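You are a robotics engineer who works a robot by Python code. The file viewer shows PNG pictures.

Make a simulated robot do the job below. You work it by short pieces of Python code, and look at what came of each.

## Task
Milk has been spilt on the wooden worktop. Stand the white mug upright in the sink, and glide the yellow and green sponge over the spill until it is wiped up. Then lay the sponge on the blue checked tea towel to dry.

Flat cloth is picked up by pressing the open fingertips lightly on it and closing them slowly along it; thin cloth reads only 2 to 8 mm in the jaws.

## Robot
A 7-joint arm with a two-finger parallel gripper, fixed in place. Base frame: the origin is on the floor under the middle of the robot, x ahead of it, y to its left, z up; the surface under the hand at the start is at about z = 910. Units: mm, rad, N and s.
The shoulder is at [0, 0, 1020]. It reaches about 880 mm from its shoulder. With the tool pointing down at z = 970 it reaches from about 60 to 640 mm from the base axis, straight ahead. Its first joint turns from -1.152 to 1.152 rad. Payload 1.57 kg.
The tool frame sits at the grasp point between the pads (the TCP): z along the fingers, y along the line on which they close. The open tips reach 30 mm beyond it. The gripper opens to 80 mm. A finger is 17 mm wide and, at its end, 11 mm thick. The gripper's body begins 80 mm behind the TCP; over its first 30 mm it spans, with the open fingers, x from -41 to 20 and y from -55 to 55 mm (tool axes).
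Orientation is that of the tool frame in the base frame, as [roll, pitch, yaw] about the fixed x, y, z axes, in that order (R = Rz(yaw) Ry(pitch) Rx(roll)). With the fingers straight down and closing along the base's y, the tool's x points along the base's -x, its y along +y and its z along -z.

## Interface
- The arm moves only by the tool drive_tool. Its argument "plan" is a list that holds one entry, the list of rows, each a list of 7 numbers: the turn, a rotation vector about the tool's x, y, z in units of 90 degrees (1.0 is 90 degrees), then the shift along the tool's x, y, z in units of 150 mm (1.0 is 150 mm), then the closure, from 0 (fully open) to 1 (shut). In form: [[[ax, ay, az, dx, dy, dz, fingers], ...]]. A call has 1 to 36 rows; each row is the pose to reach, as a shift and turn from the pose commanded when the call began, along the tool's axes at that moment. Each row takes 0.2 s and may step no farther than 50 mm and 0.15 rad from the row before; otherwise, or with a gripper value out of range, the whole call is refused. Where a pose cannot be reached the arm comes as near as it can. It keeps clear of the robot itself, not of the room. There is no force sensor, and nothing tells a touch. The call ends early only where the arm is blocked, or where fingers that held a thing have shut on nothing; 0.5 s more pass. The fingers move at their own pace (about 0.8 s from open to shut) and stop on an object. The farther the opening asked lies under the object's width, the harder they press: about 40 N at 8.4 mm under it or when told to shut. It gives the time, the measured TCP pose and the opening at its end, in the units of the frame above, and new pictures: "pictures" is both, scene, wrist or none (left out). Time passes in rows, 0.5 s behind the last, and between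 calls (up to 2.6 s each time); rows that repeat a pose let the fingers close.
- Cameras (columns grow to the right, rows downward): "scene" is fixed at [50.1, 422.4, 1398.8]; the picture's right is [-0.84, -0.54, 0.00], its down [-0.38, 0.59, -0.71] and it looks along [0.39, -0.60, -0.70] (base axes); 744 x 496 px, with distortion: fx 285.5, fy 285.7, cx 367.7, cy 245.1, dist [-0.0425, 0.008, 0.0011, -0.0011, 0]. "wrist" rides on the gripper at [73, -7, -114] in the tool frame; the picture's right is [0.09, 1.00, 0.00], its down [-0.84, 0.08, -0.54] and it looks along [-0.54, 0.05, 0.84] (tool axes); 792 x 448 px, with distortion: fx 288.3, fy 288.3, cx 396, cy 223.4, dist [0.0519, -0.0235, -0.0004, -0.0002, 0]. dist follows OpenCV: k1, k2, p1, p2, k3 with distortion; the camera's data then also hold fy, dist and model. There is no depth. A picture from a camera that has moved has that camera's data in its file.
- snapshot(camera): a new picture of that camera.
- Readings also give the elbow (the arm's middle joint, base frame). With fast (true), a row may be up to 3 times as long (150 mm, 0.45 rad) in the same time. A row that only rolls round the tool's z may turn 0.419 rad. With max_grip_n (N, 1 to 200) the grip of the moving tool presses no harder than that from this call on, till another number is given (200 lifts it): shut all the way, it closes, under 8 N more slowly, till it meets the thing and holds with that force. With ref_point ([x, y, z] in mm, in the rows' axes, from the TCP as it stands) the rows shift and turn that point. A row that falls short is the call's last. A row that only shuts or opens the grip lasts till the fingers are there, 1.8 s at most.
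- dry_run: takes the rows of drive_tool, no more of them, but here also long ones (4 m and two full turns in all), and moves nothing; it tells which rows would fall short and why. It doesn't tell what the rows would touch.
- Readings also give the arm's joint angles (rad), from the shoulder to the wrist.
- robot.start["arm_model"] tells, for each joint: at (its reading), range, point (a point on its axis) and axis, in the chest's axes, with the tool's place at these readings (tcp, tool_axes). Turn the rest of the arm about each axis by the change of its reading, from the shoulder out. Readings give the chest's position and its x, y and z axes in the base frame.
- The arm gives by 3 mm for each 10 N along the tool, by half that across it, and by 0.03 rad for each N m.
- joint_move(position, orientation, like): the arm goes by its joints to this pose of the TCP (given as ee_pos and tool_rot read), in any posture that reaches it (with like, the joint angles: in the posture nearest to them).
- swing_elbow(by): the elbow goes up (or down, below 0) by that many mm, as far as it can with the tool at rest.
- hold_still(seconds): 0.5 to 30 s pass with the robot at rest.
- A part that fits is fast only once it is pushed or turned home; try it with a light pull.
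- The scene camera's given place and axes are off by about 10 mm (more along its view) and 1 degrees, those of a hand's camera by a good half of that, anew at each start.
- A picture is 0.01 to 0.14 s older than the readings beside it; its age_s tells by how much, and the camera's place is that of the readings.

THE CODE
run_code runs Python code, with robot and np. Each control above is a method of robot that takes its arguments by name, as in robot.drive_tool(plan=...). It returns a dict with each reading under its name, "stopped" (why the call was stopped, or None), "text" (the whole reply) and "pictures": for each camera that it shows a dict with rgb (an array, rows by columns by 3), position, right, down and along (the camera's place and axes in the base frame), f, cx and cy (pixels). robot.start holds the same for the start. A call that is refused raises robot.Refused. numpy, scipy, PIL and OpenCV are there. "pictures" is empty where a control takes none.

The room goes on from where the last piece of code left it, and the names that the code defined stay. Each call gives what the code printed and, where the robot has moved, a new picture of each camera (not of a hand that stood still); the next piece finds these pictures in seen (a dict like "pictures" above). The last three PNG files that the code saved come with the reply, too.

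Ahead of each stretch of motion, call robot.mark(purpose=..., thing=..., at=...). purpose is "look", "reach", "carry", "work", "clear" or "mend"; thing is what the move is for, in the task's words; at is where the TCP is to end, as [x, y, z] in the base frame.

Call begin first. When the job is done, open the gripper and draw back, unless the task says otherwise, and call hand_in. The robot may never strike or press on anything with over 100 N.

Request:
begin()

```text
The code runs in /workdir/runs/start0.
time: 0.0
ee_pos: [344.1, -302.7, 1165.4]
tool_rot: [3.14, -0.001, 3.141]
gripper_width: 80.1
joint angles: [0.721, 0.445, -0.103, 1.206, 0.0, 1.592, -0.721]
elbow: [126.1, -112.0, 1352.9]
chest position: [0.2, -0.5, 1020.0]
chest axes: [[1.0, -0.0002, 0.0], [0.0002, 1.0, 0.0], [0.0, 0.0, 1.0]]
at 0 s; pictures: scene, wrist
```

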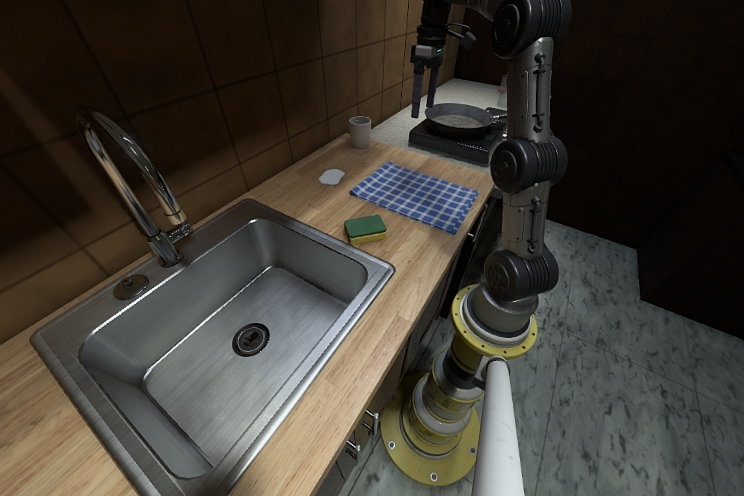

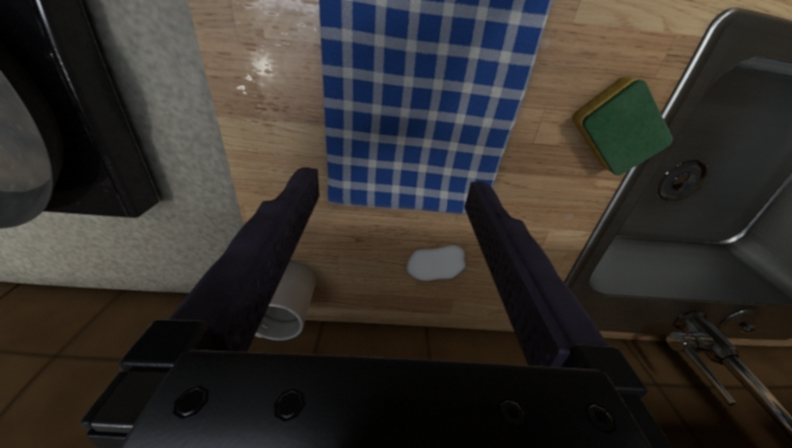

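```python
import cv2, json
from PIL import Image
s=robot.start
print(s.keys())
for k,v in s.items():
    if k not in('pictures',): print(k,v)
for c,p in s['pictures'].items():
    print(c,{k:v for k,v in p.items() if k!='rgb'})
def crop(p,box,sc,name):
    im=Image.fromarray(p['rgb'] if isinstance(p,dict) else p).crop(box)
    im=im.resize((int(im.width*sc),int(im.height*sc)),Image.BICUBIC); im.save(name)
S0=s['pictures']['scene'];W0=s['pictures']['wrist']
crop(S0,(290,90,510,270),5,'a.png')
crop(W0,(0,0,792,448),2,'b.png')
crop(S0,(0,80,420,496),2.5,'c.png')
```

```text
dict_keys(['stopped', 'text', 'time', 'ee_pos', 'tool_rot', 'gripper_width', 'joint angles', 'elbow', 'chest position', 'chest axes', 'pictures', 'arm_model'])
stopped None
text time: 0.0
ee_pos: [344.1, -302.7, 1165.4]
tool_rot: [3.14, -0.001, 3.141]
gripper_width: 80.1
joint angles: [0.721, 0.445, -0.103, 1.206, 0.0, 1.592, -0.721]
elbow: [126.1, -112.0, 1352.9]
chest position: [0.2, -0.5, 1020.0]
chest axes: [[1.0, -0.0002, 0.0], [0.0002, 1.0, 0.0], [0.0, 0.0, 1.0]]
time 0.0
ee_pos [344.1, -302.7, 1165.4]
tool_rot [3.14, -0.001, 3.141]
gripper_width 80.1
joint angles [0.721, 0.445, -0.103, 1.206, 0.0, 1.592, -0.721]
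elbow [126.1, -112.0, 1352.9]
chest position [0.2, -0.5, 1020.0]
chest axes [[1.0, -0.0002, 0.0], [0.0002, 1.0, 0.0], [0.0, 0.0, 1.0]]
arm_model {'at': [0.72117, 0.44593, -0.1028, 1.20655, -0.00017, 1.59174, -0.72082], 'range': [[-1.11701, 1.11701], [-1.46608, 2.05949], [-0.45379, 1.65806], [0.03491, 2.56563], [-2.86234, 2.86234], [-2.00713, 2.00713], [-3.00197, 3.00197]], 'point': [[0.0, 0.0, -118.0], [0.0, 0.0, 0.0], [59.9, -52.6, 166.7], [126.8, -111.5, 331.1], [196.1, -172.4, 361.7], [344.4, -302.8, 365.9], [344.4, -302.8, 299.9]], 'axis': [[0.0, 0.0, -1.0], [0.6602, 0.7511, 0.0], [0.6602, 0.7511, 0.0], [0.6602, 0.7511, 0.0], [0.7509, -0.6601, 0.0211], [0.6602, 0.7511, -0.0002], [0.0, -0.0003, -1.0]], 'slides': [False, False, False, False, False, False, False], 'tcp': [344.4, -302.8, 144.9], 'tool_axes': [[-1.0, 0.0003, 0.0], [0.0003, 1.0, -0.0003], [0.0, -0.0003, -1.0]]}
scene {'position': array([  50.1,  422.4, 1398.8]), 'right': array([-0.8404, -0.542 ,  0.    ]), 'down': array([-0.3816,  0.5916, -0.7103]), 'along': array([ 0.385 , -0.5969, -0.7039]), 'f': 285.5, 'cx': 367.7, 'cy': 245.1, 'fy': 285.7, 'dist': array([-0.0425,  0.008 ,  0.0011, -0.0011,  0.    ]), 'model': 'radial', 'age_s': 0.036}
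wrist {'position': array([ 271.4, -309. , 1279.1]), 'right': array([-9.220e-02,  9.957e-01, -4.000e-04]), 'down': array([0.8364, 0.0776, 0.5425]), 'along': array([ 0.5402,  0.0497, -0.8401]), 'f': 288.3, 'cx': 396.0, 'cy': 223.4, 'fy': 288.3, 'dist': array([ 0.0519, -0.0235, -0.0004, -0.0002,  0.    ]), 'model': 'radial', 'age_s': 0.056}
at 0 s; pictures: a.png, b.png, c.png
```

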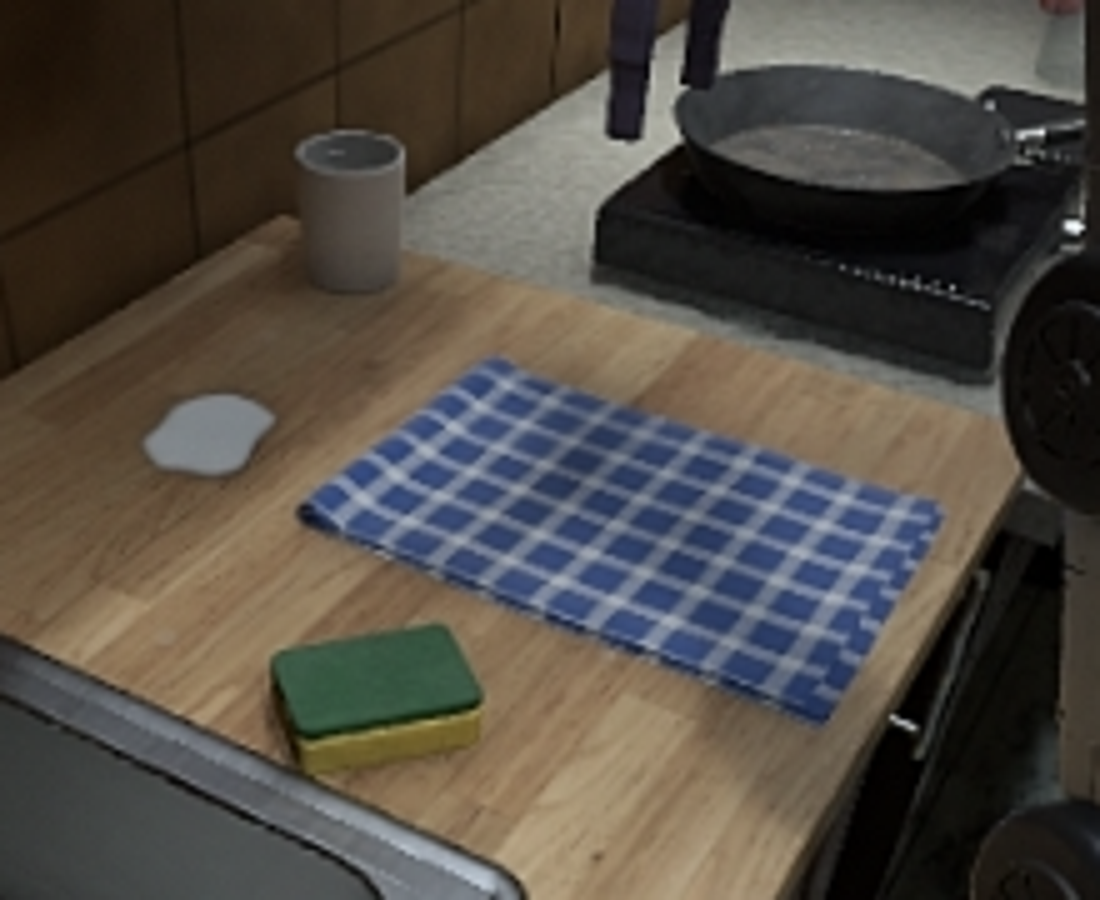

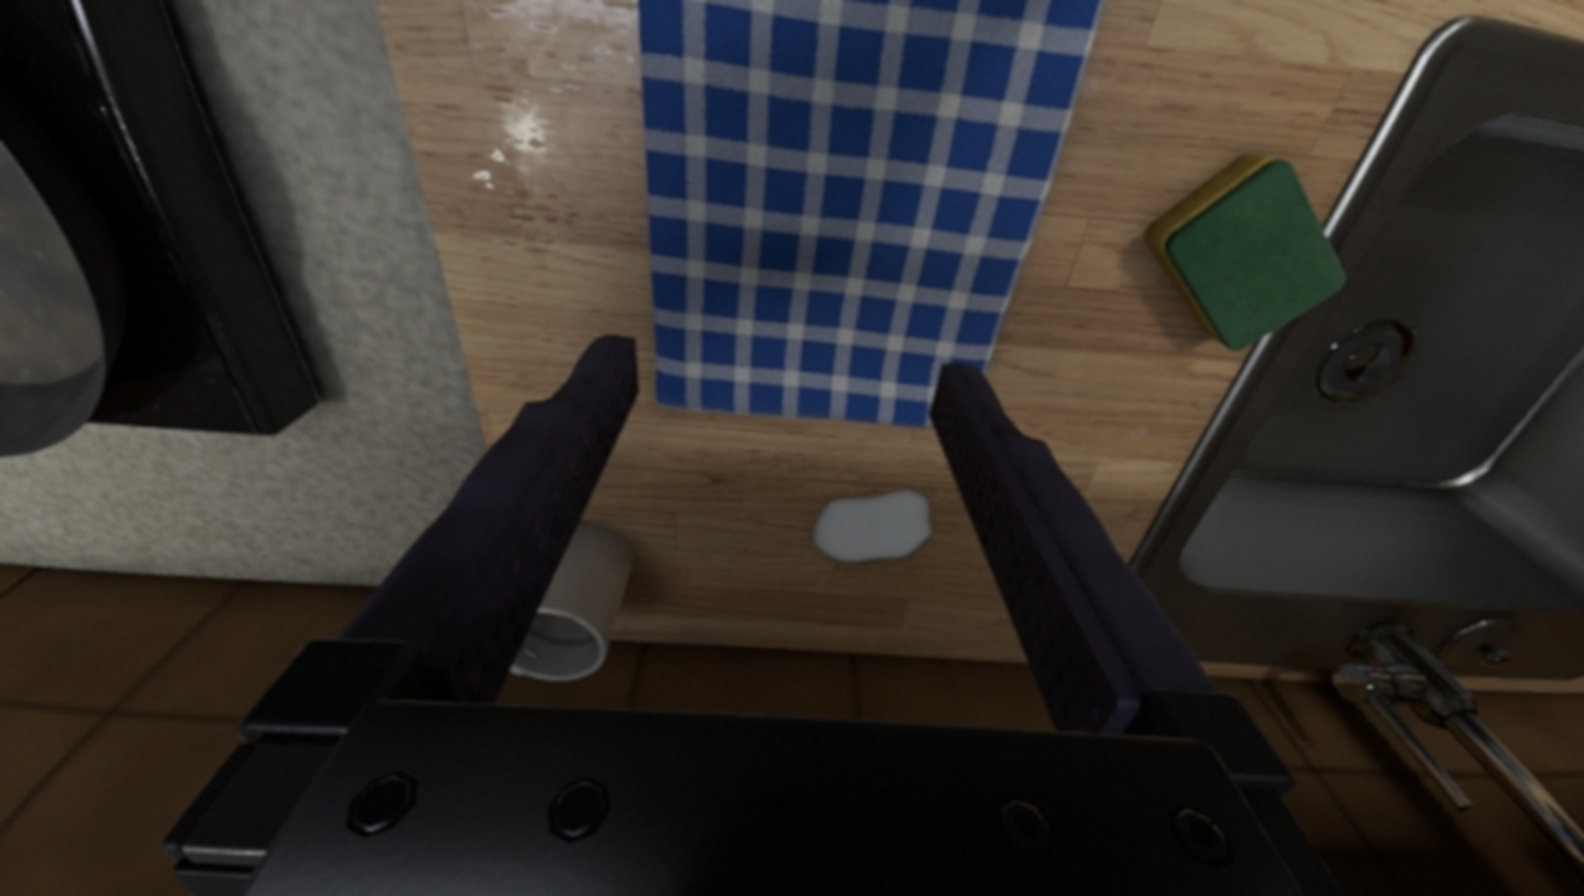

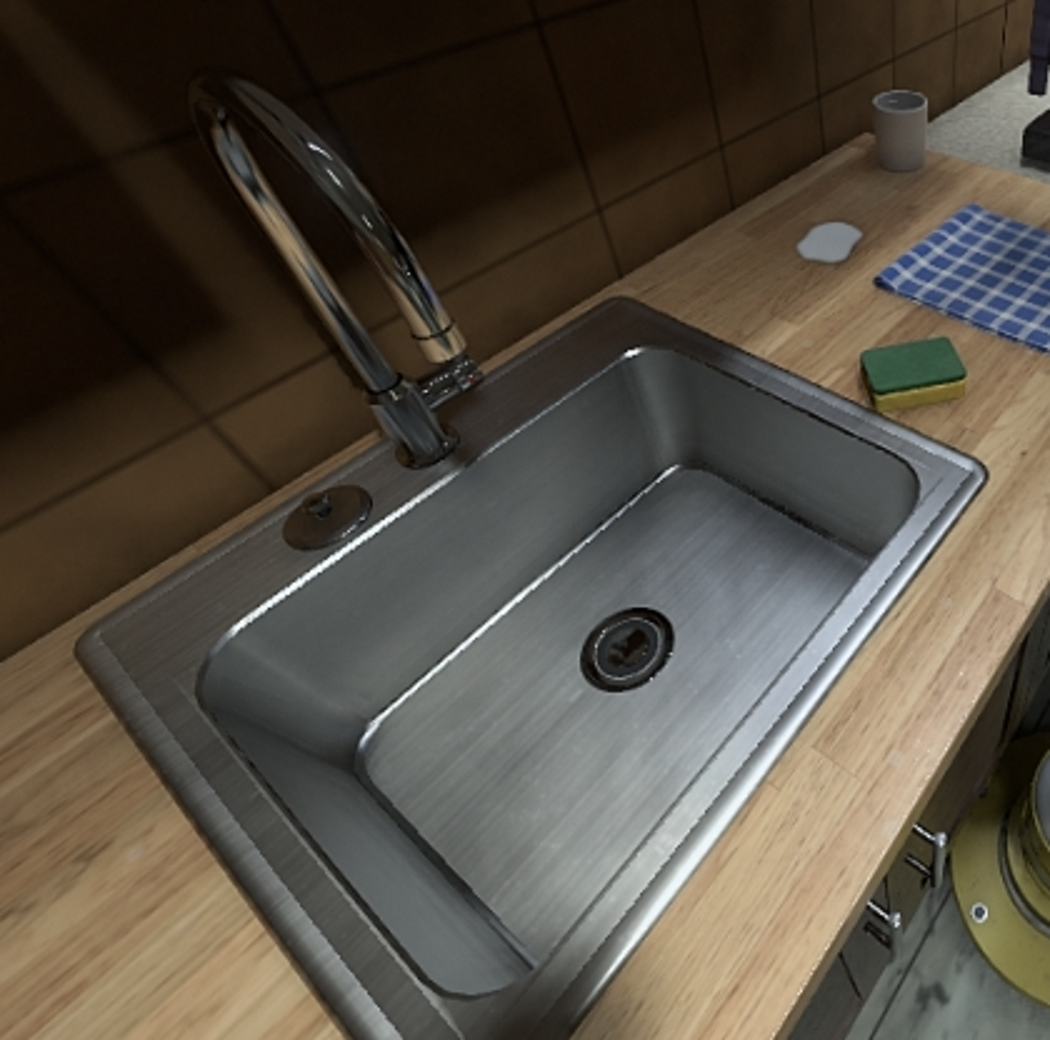

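```python
from scipy.spatial.transform import Rotation as Rot
def K(p): return np.array([[p['f'],0,p['cx']],[0,p.get('fy',p['f']),p['cy']],[0,0,1.]])
def Rc(p):
    M=np.array([p['right'],p['down'],p['along']],float).T
    u,_,vt=np.linalg.svd(M); return u@vt
def ray(p,uv):
    n=cv2.undistortPointsIter(np.array([[uv]],float),K(p),np.array(p['dist'],float),None,None,(3,100,1e-9))[0,0]
    d=Rc(p)@np.array([n[0],n[1],1.]); return np.array(p['position'],float),d/np.linalg.norm(d)
def onz(p,uv,z):
    o,d=ray(p,uv); return o+d*(z-o[2])/d[2]
def proj(p,P):
    P=np.atleast_2d(np.array(P,float)); Q=(P-p['position'])@Rc(p)
    return cv2.projectPoints(Q,np.zeros(3),np.zeros(3),K(p),np.array(p['dist'],float))[0][:,0]
def tri(*obs):
    A=np.zeros((3,3));b=np.zeros(3);rs=[]
    for p,uv in obs:
        o,d=ray(p,uv);M=np.eye(3)-np.outer(d,d);A+=M;b+=M@o;rs.append((o,M))
    X=np.linalg.solve(A,b); return X.round(1),[round(float(np.linalg.norm(M@(X-o))),1) for o,M in rs]
np.set_printoptions(suppress=True,precision=3,linewidth=150)
sa=lambda x,y:(290+x/5-.5,90+y/5-.5); wb=lambda x,y:(x/2-.5,y/2-.5); sc=lambda x,y:(x/2.5-.5,80+y/2.5-.5)
pairs={'spill':(sa(209,434),wb(873,526)),'towel far R':(sa(497,358),wb(657,404)),'towel far L':(sa(300,515),wb(975,430)),
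'mug rim':(sa(350,151),wb(553,645)),'sponge top':(sa(377,680),wb(1255,254)),'drain':(sc(628,649),wb(1364,360)),
'sink corner':(sc(985,468),wb(1450,22)),'plug':(sc(320,505),wb(1493,653)),'tapbase':(sc(428,447),wb(1380,640))}
for k,(a,b) in pairs.items(): print(k,tri((S0,a),(W0,b)),onz(S0,a,910).round(),onz(W0,b,910).round())
crop(W0,(230,240,350,360),8,'a.png')
crop(S0,(335,105,385,160),16,'b.png')
crop(W0,(540,0,792,448),3,'c.png')
```

```text
spill (array([ 596.9, -208.7,  895.7]), [4.0, 4.0]) [ 587. -193.  910.] [ 580. -214.  910.]
towel far R (array([ 484.3, -389.8,  904.5]), [0.8, 0.8]) [ 480. -381.  910.] [ 480. -389.  910.]
towel far L (array([ 483.9, -152.2,  907.8]), [1.9, 1.9]) [ 484. -150.  910.] [ 481. -154.  910.]
mug rim (array([ 650.4, -455.2,  992.4]), [2.0, 2.0]) [ 776. -637.  910.] [ 755. -496.  910.]
sponge top (array([343.9, -30.1, 929.2]), [6.0, 6.0]) [363. -49. 910.] [342. -18. 910.]
drain (array([475.5, 295.4, 726.2]), [7.1, 7.1]) [365. 331. 910.] [403.  91. 910.]
sink corner (array([226.2,  29.5, 905.1]), [6.5, 6.5]) [231.  35. 910.] [221.  23. 910.]
plug (array([676.4, 390.8, 921.4]), [5.7, 5.7]) [701. 390. 910.] [680. 404. 910.]
tapbase (array([684.8, 296.1, 904.2]), [4.6, 4.6]) [685. 297. 910.] [672. 281. 910.]
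at 0 s; pictures: a.png, b.png, c.png
```

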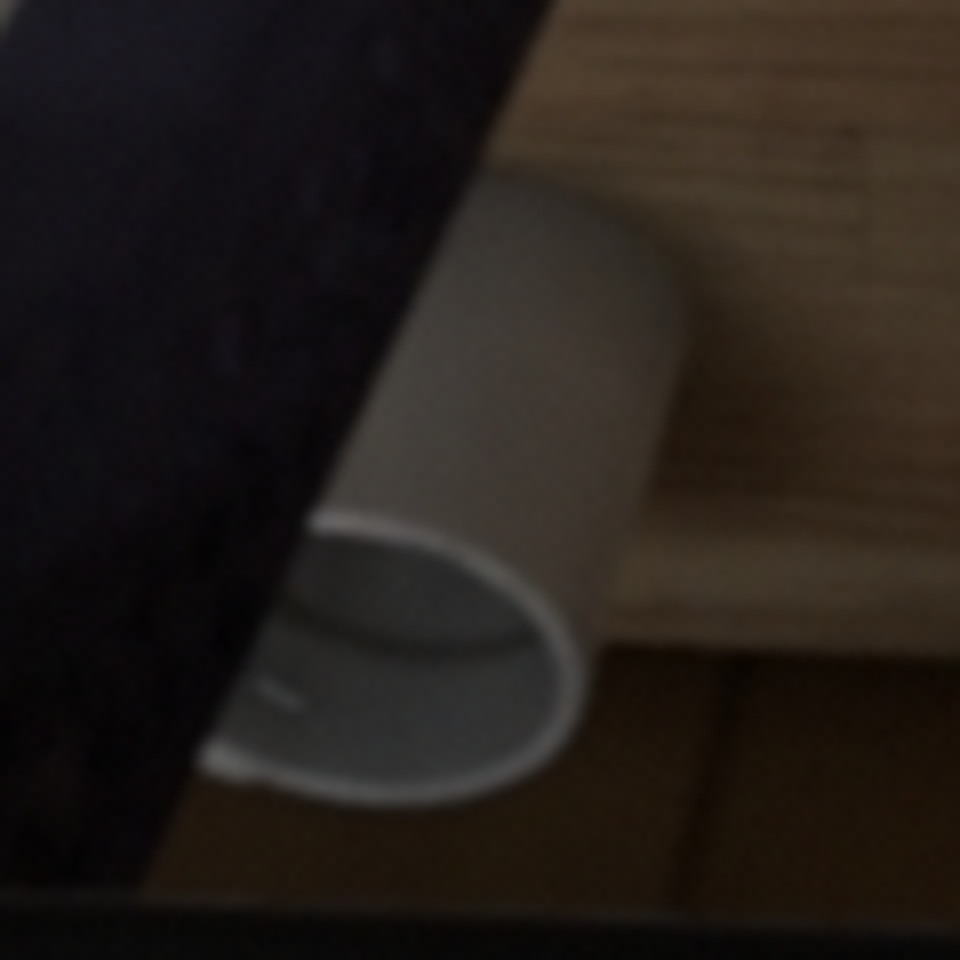

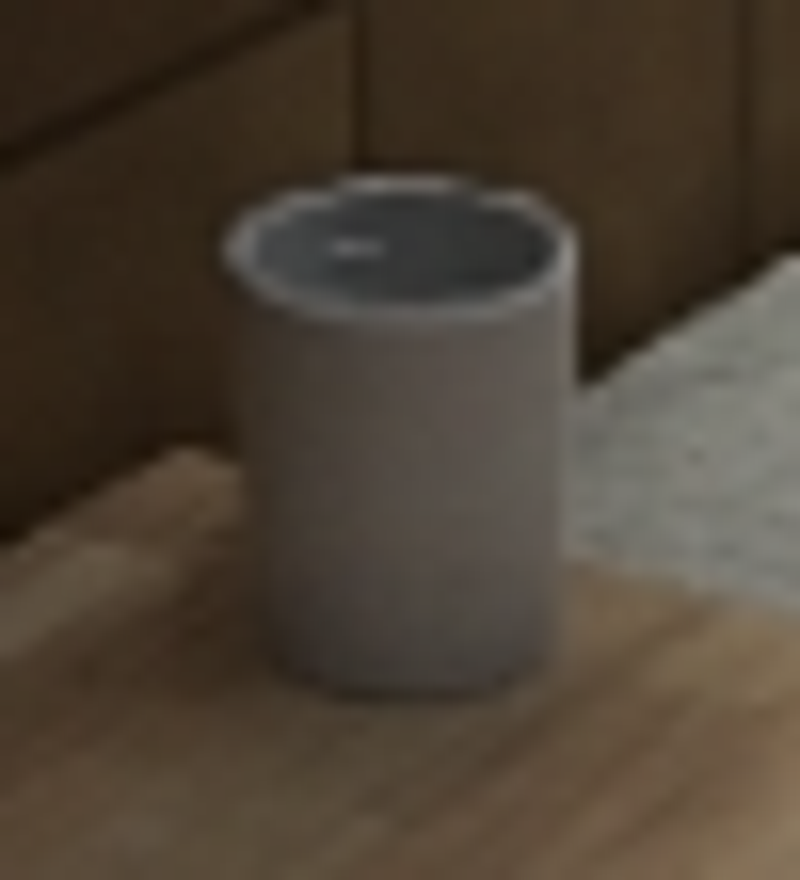

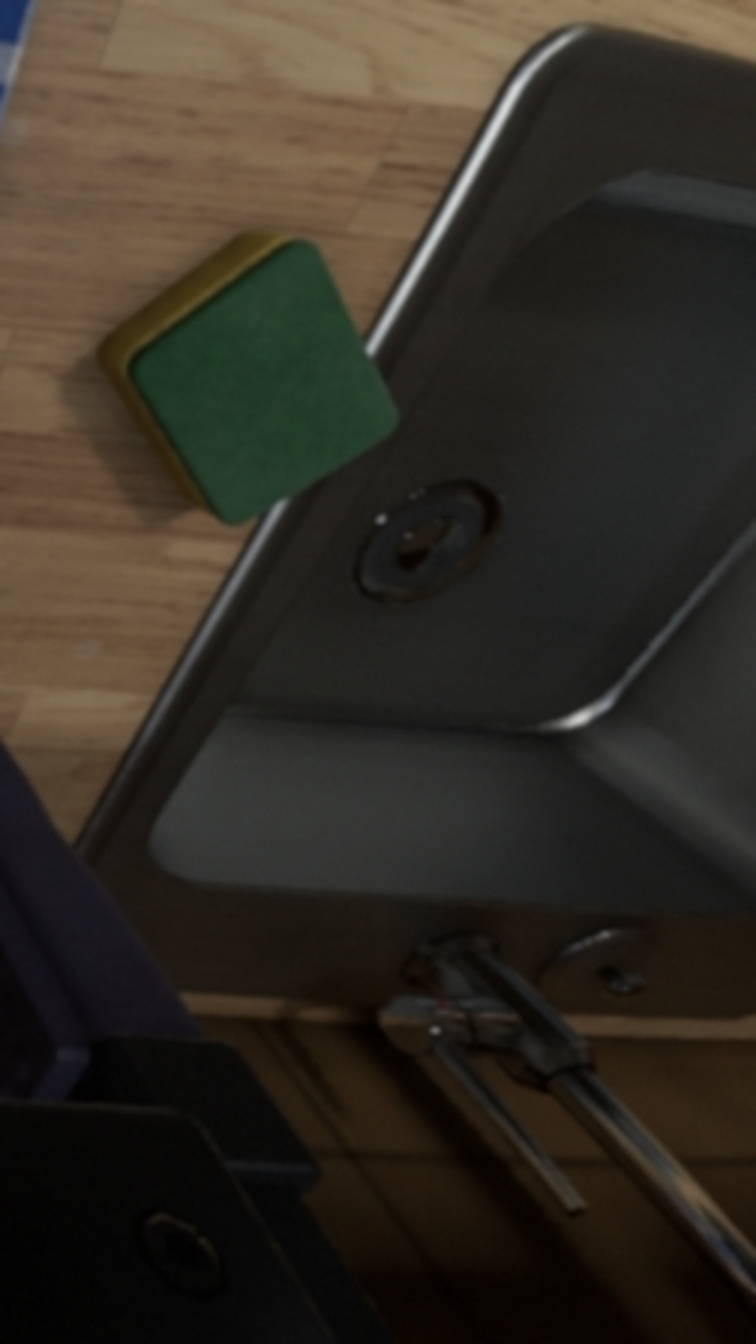

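```python
from scipy.optimize import least_squares
wa=lambda x,y:(230+x/8-.5,240+y/8-.5); sb=lambda x,y:(335+x/16-.5,105+y/16-.5)
wr=[wa(*p) for p in [(320,512),(400,522),(480,558),(550,618),(585,685),(560,750),(500,790),(400,807),(310,795)]]
sr=[sb(*p) for p in [(226,252),(270,200),(400,174),(520,192),(578,250),(520,303),(400,322),(280,300)]]
def circ(P):
    P=np.array(P)[:,:2]; r=least_squares(lambda c:np.linalg.norm(P-c[:2],axis=1)-c[2],[*P.mean(0),40]); return r.x,np.abs(r.fun).max()
for z in (990,995,1000,1005,1010):
    print(z,circ([onz(W0,p,z) for p in wr]),circ([onz(S0,p,z) for p in sr]))
print('base',[onz(S0,sb(*p),910).round() for p in [(275,650),(410,700),(555,645)]],[onz(W0,wa(*p),910).round() for p in [(490,172),(600,205),(685,310)]])
print('wall',[onz(W0,wb(*p),910).round() for p in [(640,643),(1000,662),(1300,679)]],[onz(S0,sc(*p),910).round() for p in [(0,663),(620,278),(865,135)]])
print('sink inner',[onz(S0,sc(*p),912).round() for p in [(640,347),(790,402),(915,470),(890,555),(540,965),(450,995),(200,690),(230,635),(440,485)]])
for z in (725,740):
  print('sink floor',[onz(S0,sc(*p),z).round() for p in [(680,466),(860,555),(365,730),(520,595),(530,965)]])
print('front',[onz(S0,sc(*p),910).round() for p in [(1040,590),(775,1035)]])
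print('towel',[onz(S0,sa(*p),912).round() for p in [(497,358),(300,515),(825,722),(942,510)]])
for z in (1100,1130,1160,1190): print('spout',onz(S0,sc(447,355),z).round())
def zoom(p,box,s,name,g=1.0,pts=None):
    a=(p['rgb'] if isinstance(p,dict) else p)[box[1]:box[3],box[0]:box[2]]
    a=(255*(a/255.)**g).astype(np.uint8)
    a=cv2.resize(a,None,fx=s,fy=s,interpolation=cv2.INTER_CUBIC)
    if pts is not None:
        for u,v in pts: cv2.circle(a,(int(round((u+.5-box[0])*s)),int(round((v+.5-box[1])*s))),2,(255,0,0),-1)
    Image.fromarray(a).save(name)
zoom(S0,(380,0,520,140),7,'a.png',.55)
zoom(S0,(50,90,250,310),5,'b.png',.55)
```

```text
990 (array([ 652.58 , -459.322,   42.164]), np.float64(0.9796310145333109)) (array([ 655.959, -462.81 ,   42.78 ]), np.float64(2.2881875421445486))
995 (array([ 645.987, -456.722,   41.435]), np.float64(0.9626882433698185)) (array([ 648.549, -451.983,   42.257]), np.float64(2.2602009032655985))
1000 (array([ 639.395, -454.122,   40.706]), np.float64(0.9457454725212457)) (array([ 641.139, -441.156,   41.734]), np.float64(2.232214265226311))
1005 (array([ 632.802, -451.522,   39.976]), np.float64(0.9288027016899889)) (array([ 633.728, -430.329,   41.211]), np.float64(2.2042276259917983))
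1010 (array([ 626.21 , -448.922,   39.247]), np.float64(0.911859930728383)) (array([ 626.318, -419.502,   40.687]), np.float64(2.1762409885773693))
base [array([ 660., -412.,  910.]), array([ 619., -408.,  910.]), array([ 606., -450.,  910.])] [array([ 598., -453.,  910.]), array([ 606., -432.,  910.]), array([ 634., -416.,  910.])]
wall [array([ 746., -413.,  910.]), array([741., -60., 910.]), array([734., 239., 910.])] [array([753., 601., 910.]), array([752.,   8., 910.]), array([ 742., -485.,  910.])]
sink inner [array([626.,  87., 912.]), array([434.,  65., 912.]), array([282.,  72., 912.]), array([249., 159., 912.]), array([259., 488., 912.]), array([288., 524., 912.]), array([598., 525., 912.]), array([628., 493., 912.]), array([629., 318., 912.])]
sink floor [array([622.,  92., 725.]), array([354.,  76., 725.]), array([630., 491., 725.]), array([632., 318., 725.]), array([345., 517., 725.])]
sink floor [array([609.,  99., 740.]), array([347.,  84., 740.]), array([617., 490., 740.]), array([619., 320., 740.]), array([338., 515., 740.])]
front [array([133., 121., 910.]), array([130., 439., 910.])]
towel [array([ 479., -378.,  912.]), array([ 483., -148.,  912.]), array([ 153., -144.,  912.]), array([ 161., -364.,  912.])]
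spout [ 507.  292. 1100.]
spout [ 461.  305. 1130.]
spout [ 415.  318. 1160.]
spout [ 369.  331. 1190.]
at 0 s; pictures: a.png, b.png
```

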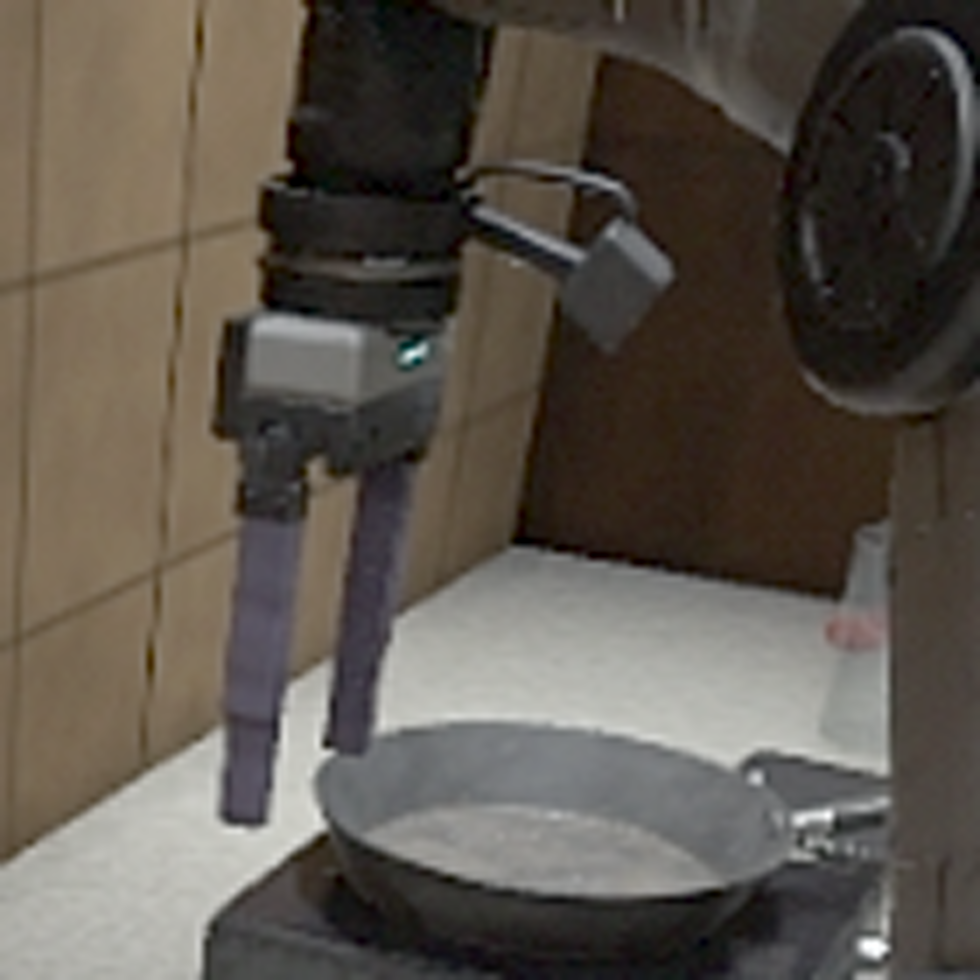

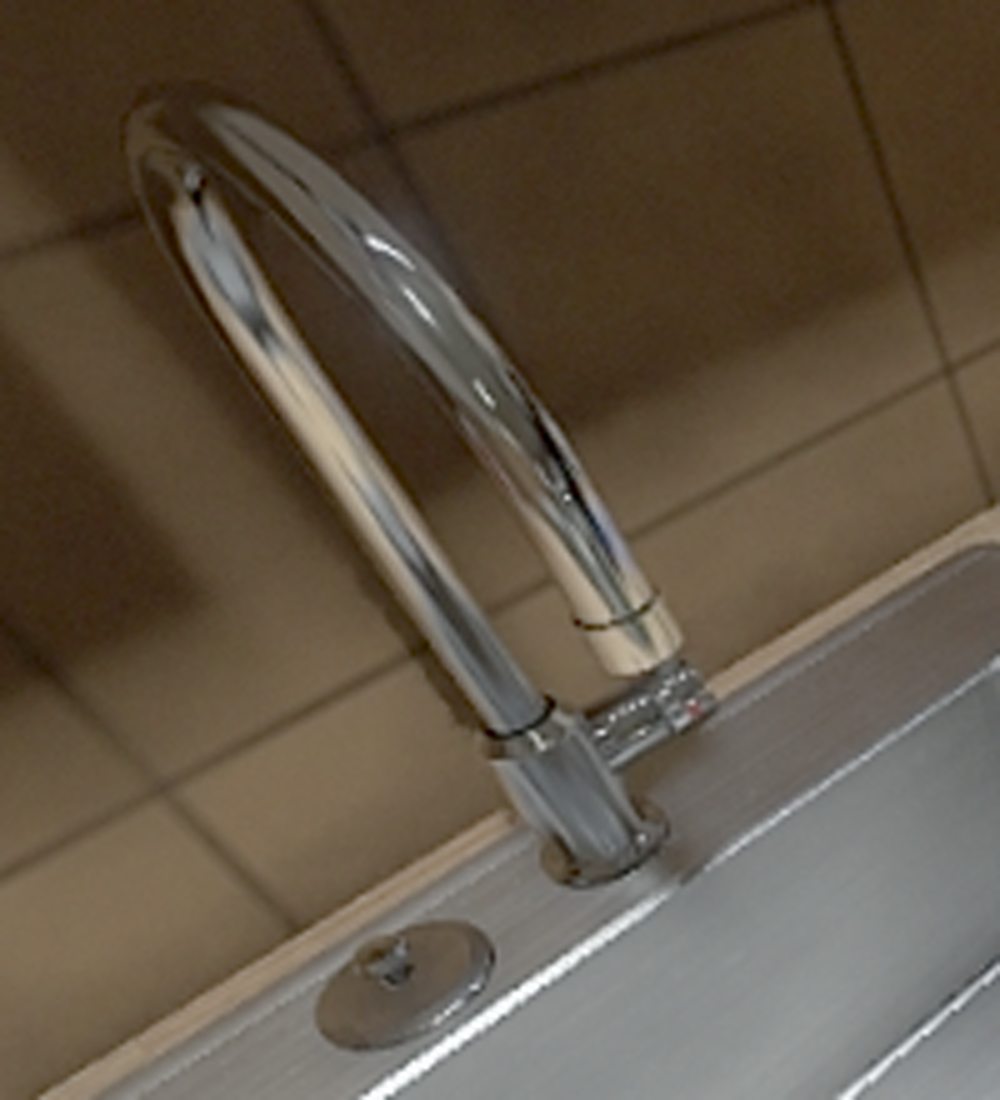

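```python
from scipy.spatial.transform import Slerp
from scipy.interpolate import PchipInterpolator
def ori(az,tilt,roll=0):
    a,t=np.radians([az,tilt]); z=np.array([np.sin(t)*np.cos(a),np.sin(t)*np.sin(a),-np.cos(t)]); y=np.array([-np.sin(a),np.cos(a),0])
    return np.array([np.cross(y,z),y,z]).T@Rot.from_euler('z',roll,degrees=True).as_matrix()
cmd={'p':np.array([344.4,-302.8,1165.0]),'R':ori(0,0),'g':0.}
def torows(poses):
    rows=[]
    for p,R,g in poses:
        rv=Rot.from_matrix(cmd['R'].T@R).as_rotvec()/(np.pi/2); d=cmd['R'].T@(np.array(p)-cmd['p'])/150
        rows.append([float(x) for x in (*rv,*d,min(1,max(0,g)))])
    return rows
log=[]
def go(poses,pictures='both',**kw):
    r=robot.drive_tool(plan=[torows(poses)],pictures=pictures,**kw)
    cmd.update(p=np.array(poses[-1][0],float),R=poses[-1][1],g=poses[-1][2]); log.append(r)
    Rm=Rot.from_euler('xyz',r['tool_rot']).as_matrix()
    print('t',r['time'],'pos',r['ee_pos'],'err',(np.array(r['ee_pos'])-cmd['p']).round(1),'rot err',Rot.from_matrix(Rm@cmd['R'].T).as_rotvec().round(3),'w',r['gripper_width'],'stopped',r['stopped'],'q',r['joint angles'])
    return r
def dry(poses): print(robot.dry_run(plan=[torows(poses)])['text'])
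def ease(n): 
    u=np.arange(1,n+1)/n; return u*u*(3-2*u)
def bez(ctrl,R1,g1,n,p0=None,R0=None,g0=None,us=None):
    p0=cmd['p'] if p0 is None else p0; R0=cmd['R'] if R0 is None else R0; g0=cmd['g'] if g0 is None else g0
    C=np.array([p0,*ctrl],float); sl=Slerp([0,1],Rot.from_matrix([R0,R1])); out=[]
    for u in (ease(n) if us is None else us):
        P=C.copy()
        while len(P)>1: P=P[:-1]*(1-u)+P[1:]*u
        out.append((P[0],sl(u).as_matrix(),g0+(g1-g0)*u))
    return out
def steps(poses):
    pp=[(cmd['p'],cmd['R'],0)]+poses
    print(len(poses),'rows; max step',max(np.linalg.norm(a[0]-b[0]) for a,b in zip(pp,pp[1:])).round(1),max(Rot.from_matrix(a[1].T@b[1]).magnitude() for a,b in zip(pp,pp[1:])))
Rg=ori(-33,45); Pg=np.array([642,-455,996.])+34*Rg[:,1]
Ppre=Pg-95*Rg[:,2]+[0,0,10]
print(Pg,Ppre)
dry([(Ppre,Rg,.5),(Pg,Rg,.5),(Pg+[-10,10,50],Rg,1),(np.array([470,205,1050.]),ori(23,45),1),(np.array([470,205,820.]),ori(23,45),1)])
path=bez([(cmd['p']+Ppre)/2+[0,0,20],Ppre],Rg,.45,12); steps(path); dry(path)
```

```text
[ 660.518 -426.485  996.   ] [ 604.18  -389.899 1073.175]
every row is in reach
12 rows; max step 36.0 0.11951011738057474
every row is in reach
at 0 s; pictures: scene, wrist
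```

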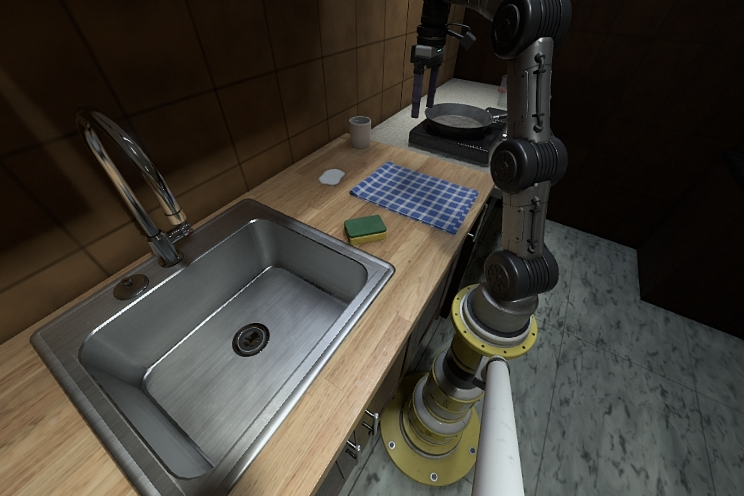

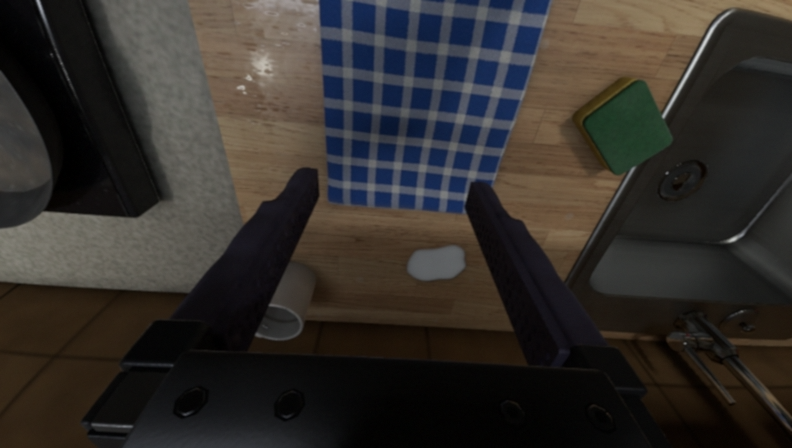

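```python
robot.mark(purpose='reach',thing='white mug',at=[float(x) for x in Pg])
r=go(path); W1=r['pictures']['wrist']; S1=r['pictures']['scene']
zoom(W1,(230,0,500,230),4,'a.png',.7)
zoom(S1,(320,40,450,170),8,'b.png',.6)
```

```text
t 2.9 pos [605.8, -389.2, 1074.5] err [1.6 0.7 1.3] rot err [ 0.002 -0.001  0.005] w 43.9 stopped None q [0.572, 0.744, 0.026, 1.031, -0.003, 0.553, 0.005]
at 3 s; pictures: scene, wrist, a.png, b.png
```

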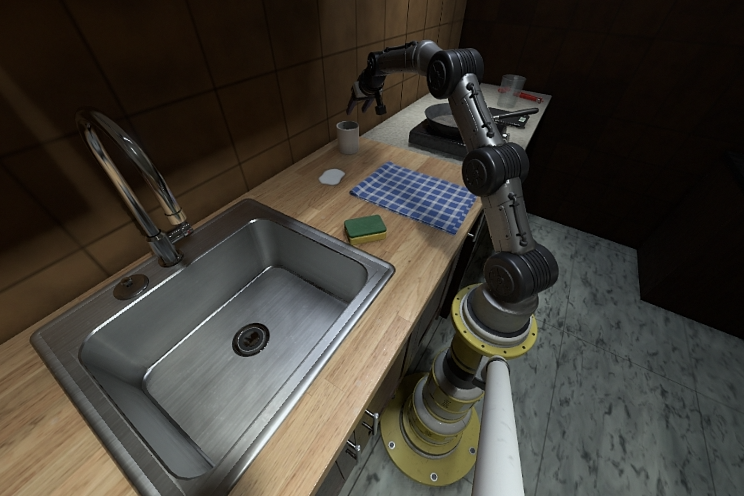

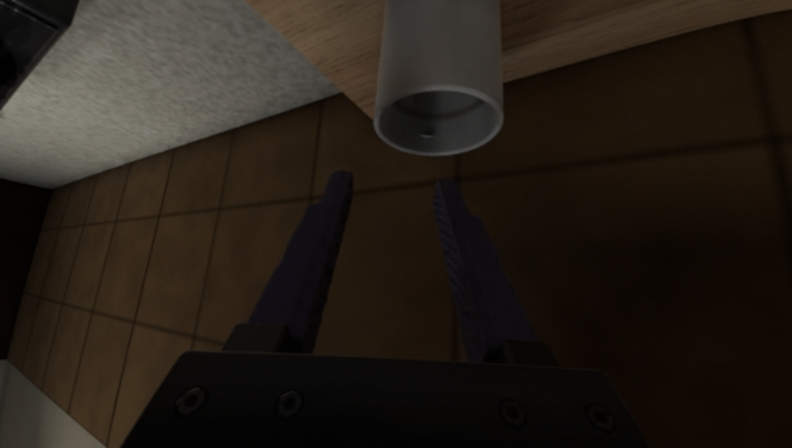

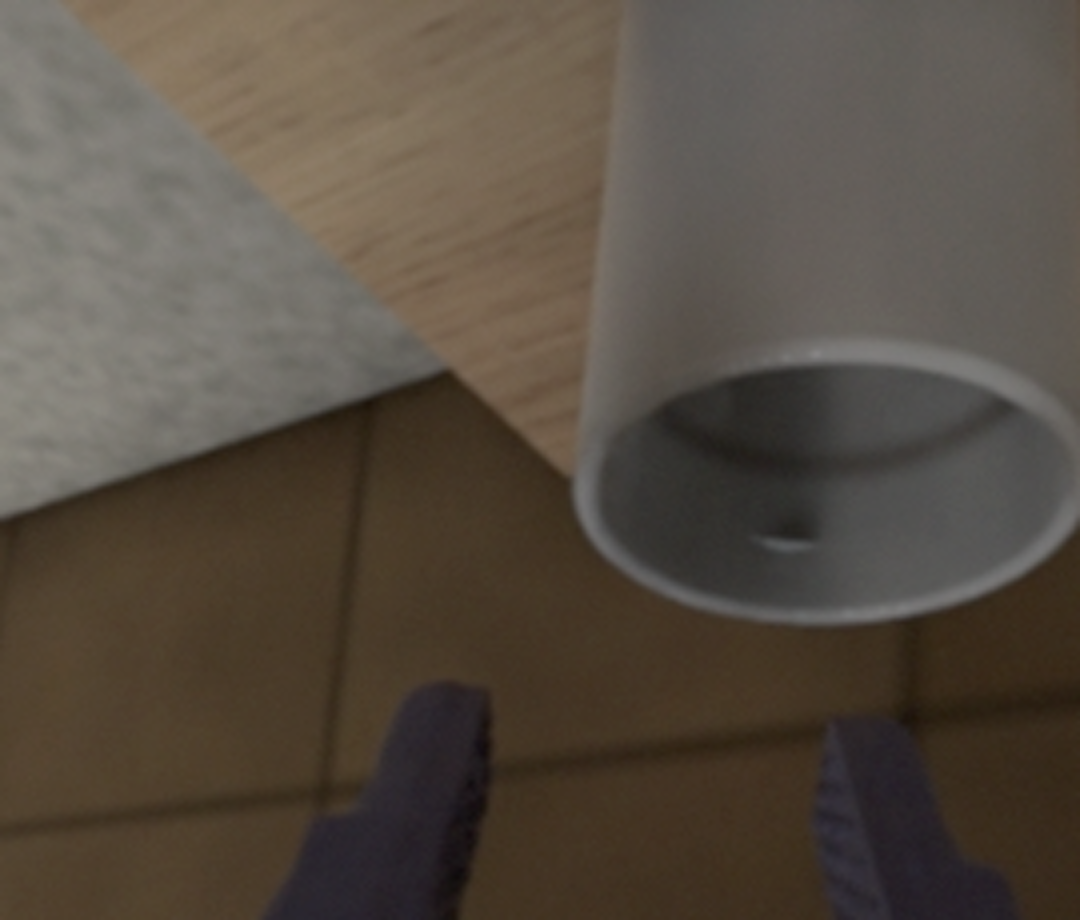

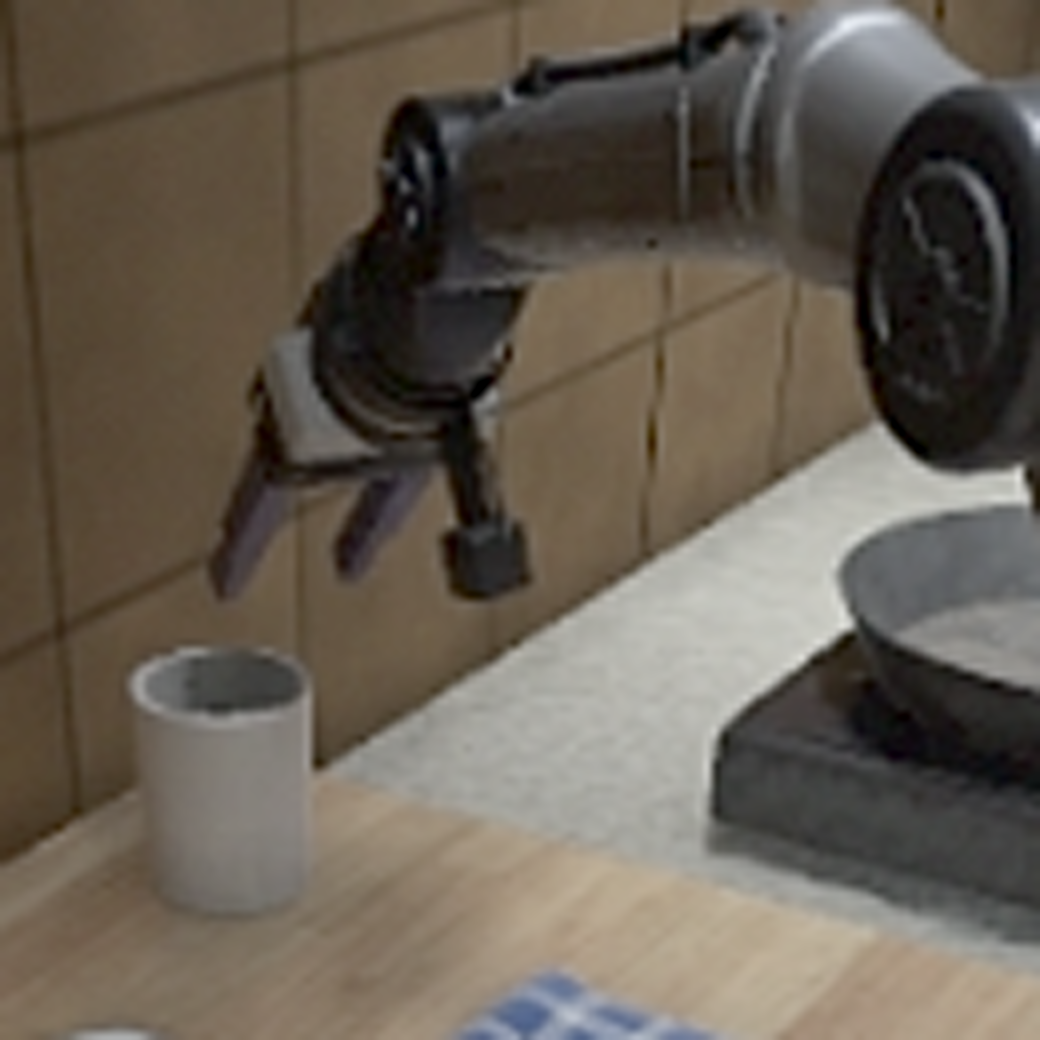

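```python
S1b=robot.snapshot(camera='scene')['pictures']['scene']; W1b=robot.snapshot(camera='wrist')['pictures']['wrist']
d=np.abs(S1b['rgb'].astype(int)-S0['rgb']).sum(2); Image.fromarray(np.clip(d*2,0,255).astype(np.uint8)).resize((1488,992)).save('c.png')
zoom(W1b,(360,60,520,170),7,'a.png',.7)
zoom(S1b,(322,110,372,165),16,'b.png',.8)
print({k:v for k,v in W1b.items() if k!='rgb'})
print('lowest TCP on path',min(p[0][2] for p in path))
```

```text
{'position': array([ 489.4, -323.2, 1104.8]), 'right': array([ 0.488,  0.871, -0.064]), 'down': array([ 0.216, -0.049,  0.975]), 'along': array([ 0.846, -0.49 , -0.212]), 'f': 288.3, 'cx': 396.0, 'cy': 223.4, 'fy': 288.3, 'dist': array([ 0.052, -0.024, -0.   , -0.   ,  0.   ]), 'model': 'radial', 'age_s': 0.036}
lowest TCP on path 1073.175144212722
at 3 s; pictures: c.png, a.png, b.png
```

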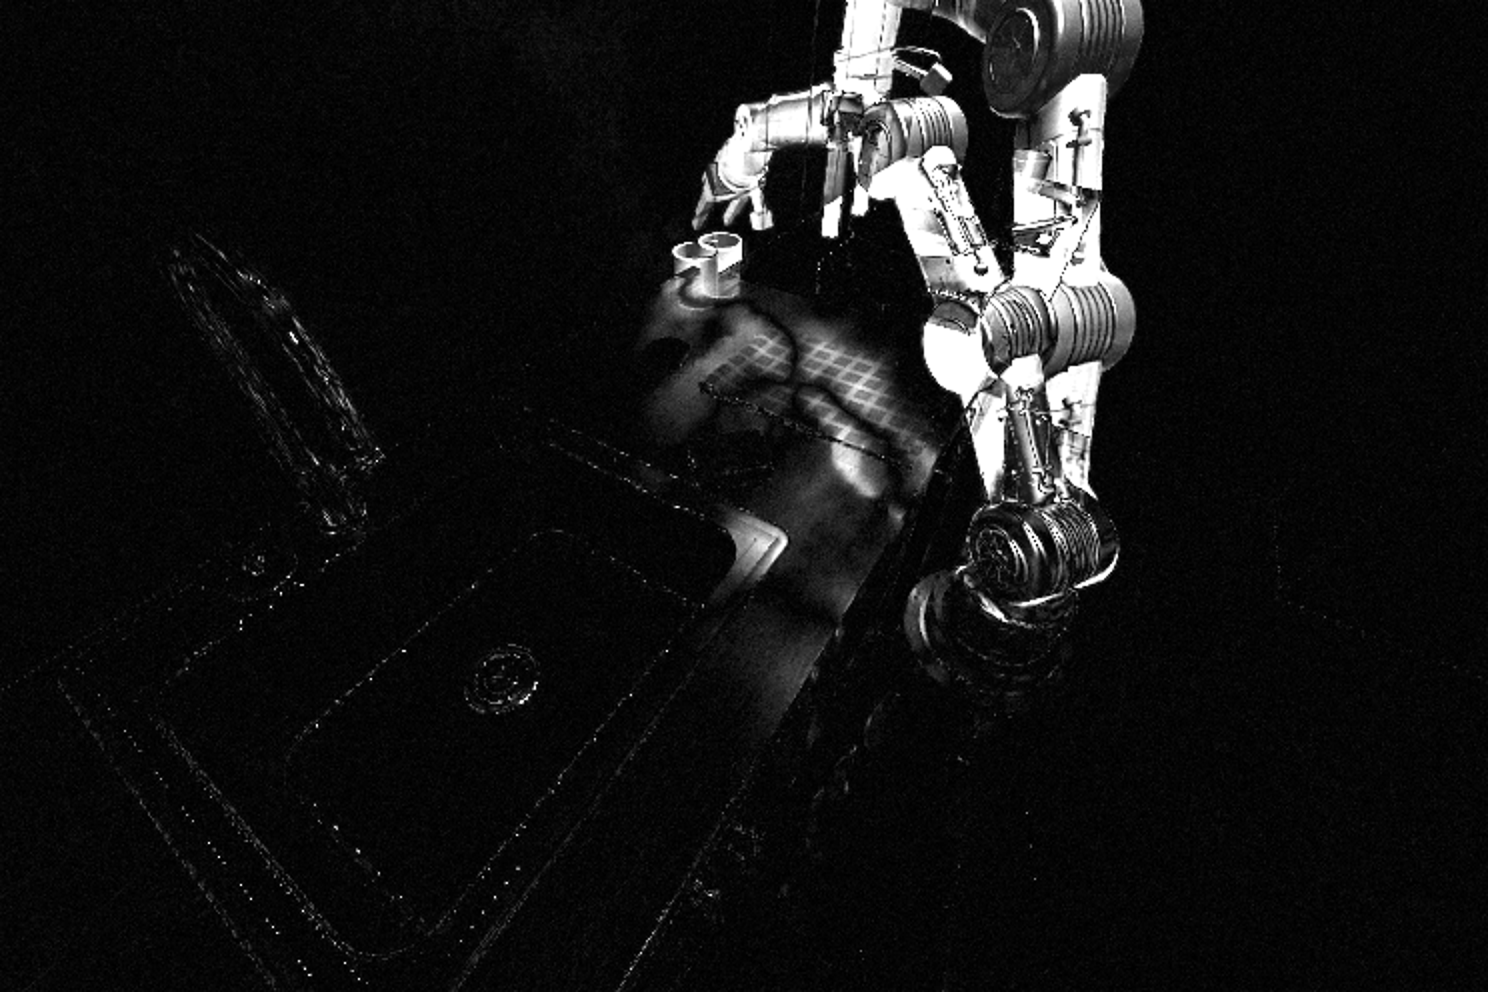

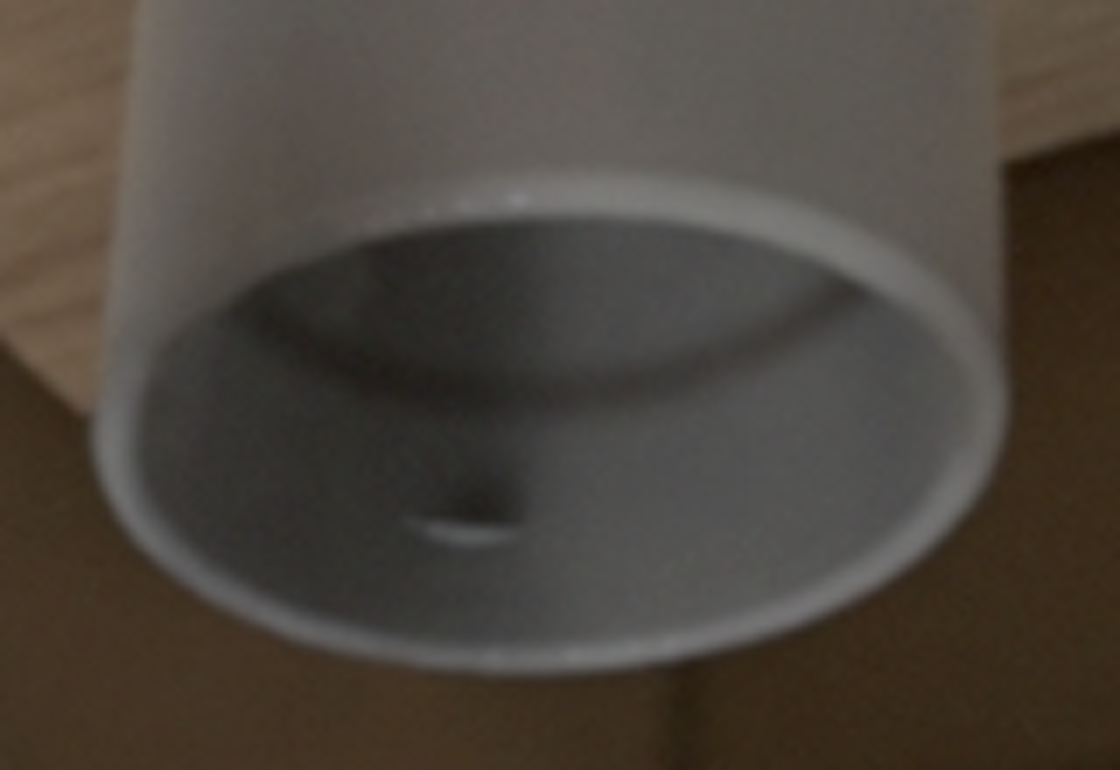

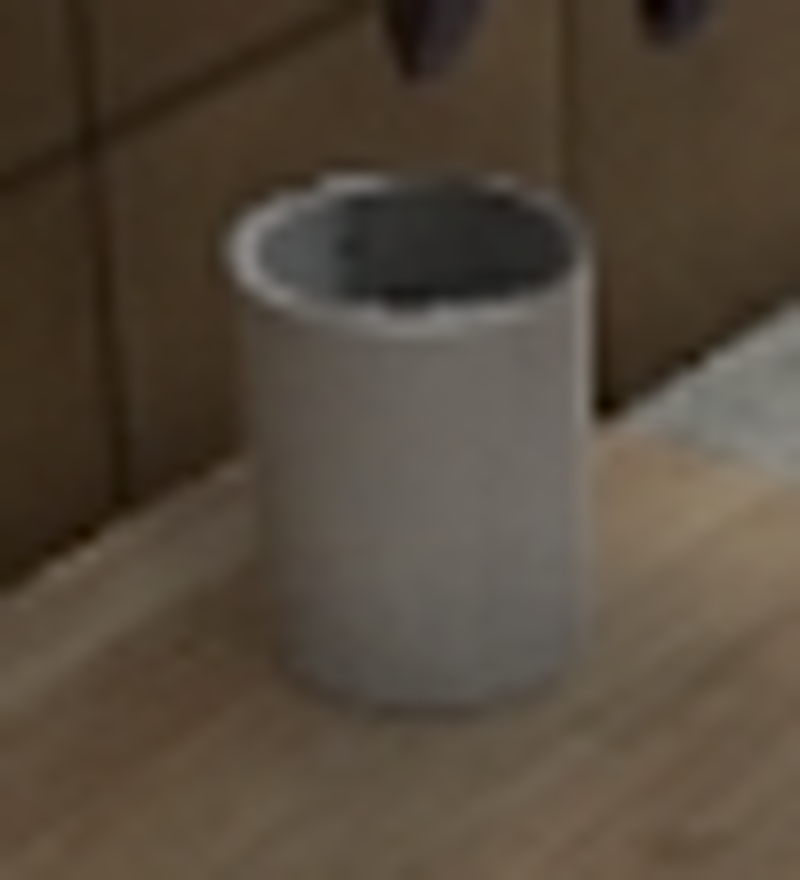

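```python
def Z(box,s): return lambda x,y:(box[0]+x/s-.5,box[1]+y/s-.5)
f=Z((360,60),7); wr1=[f(*p) for p in [(92,435),(130,530),(250,622),(400,665),(540,675),(700,659),(850,600),(960,515),(1010,405),(930,272),(780,198),(600,170)]]
wi1=[f(*p) for p in [(140,430),(230,305),(400,232),(590,216),(780,250),(900,310),(972,405),(850,575),(700,632),(540,648),(400,640),(250,595)]]
f=Z((322,110),16); sr1=[f(*p) for p in [(226,252),(280,197),(400,173),(530,192),(594,255),(530,315),(410,335),(285,315)]]
for z in (990,995,1000,1005,1010):
    print(z,circ([onz(W1,p,z) for p in wr1]),circ([onz(W1,p,z) for p in wi1])[0],circ([onz(S1,p,z) for p in sr1]))
def pose(r): return np.array(r['ee_pos']),Rot.from_euler('xyz',r['tool_rot']).as_matrix()
def tips(r):
    p,R=pose(r);w=r['gripper_width']/2
    return np.array([p+R@[x,sg*(w+t),30] for sg in(-1,1) for x in(-8.5,8.5) for t in (0,11)])
r1=log[0]
zoom(W1,(300,150,490,240),6,'a.png',.5,proj(W1,tips(r1)))
zoom(S1,(335,80,395,125),16,'b.png',.5,proj(S1,tips(r1)))
zoom(S0,(395,80,455,125),16,'c.png',.5,proj(S0,tips(s)))
```

```text
990 (array([ 667.228, -398.381,   46.024]), np.float64(0.7824186098256263)) [ 666.99  -397.645   40.699] (array([ 665.993, -396.535,   43.666]), np.float64(2.4998450595364616))
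995 (array([ 659.483, -395.107,   44.019]), np.float64(0.7483411445182426)) [ 659.255 -394.402   38.926] (array([ 658.459, -386.517,   43.132]), np.float64(2.469269656020998))
1000 (array([ 651.738, -391.832,   42.014]), np.float64(0.714263678916943)) [ 651.52  -391.16    37.154] (array([ 650.925, -376.5  ,   42.598]), np.float64(2.438694250210361))
1005 (array([ 643.993, -388.558,   40.01 ]), np.float64(0.6801862136466283)) [ 643.785 -387.918   35.381] (array([ 643.391, -366.482,   42.063]), np.float64(2.4081188462114156))
1010 (array([ 636.247, -385.284,   38.005]), np.float64(0.6461087481487624)) [ 636.051 -384.675   33.609] (array([ 635.856, -356.465,   41.529]), np.float64(2.377543441842832))
at 3 s; pictures: a.png, b.png, c.png
```

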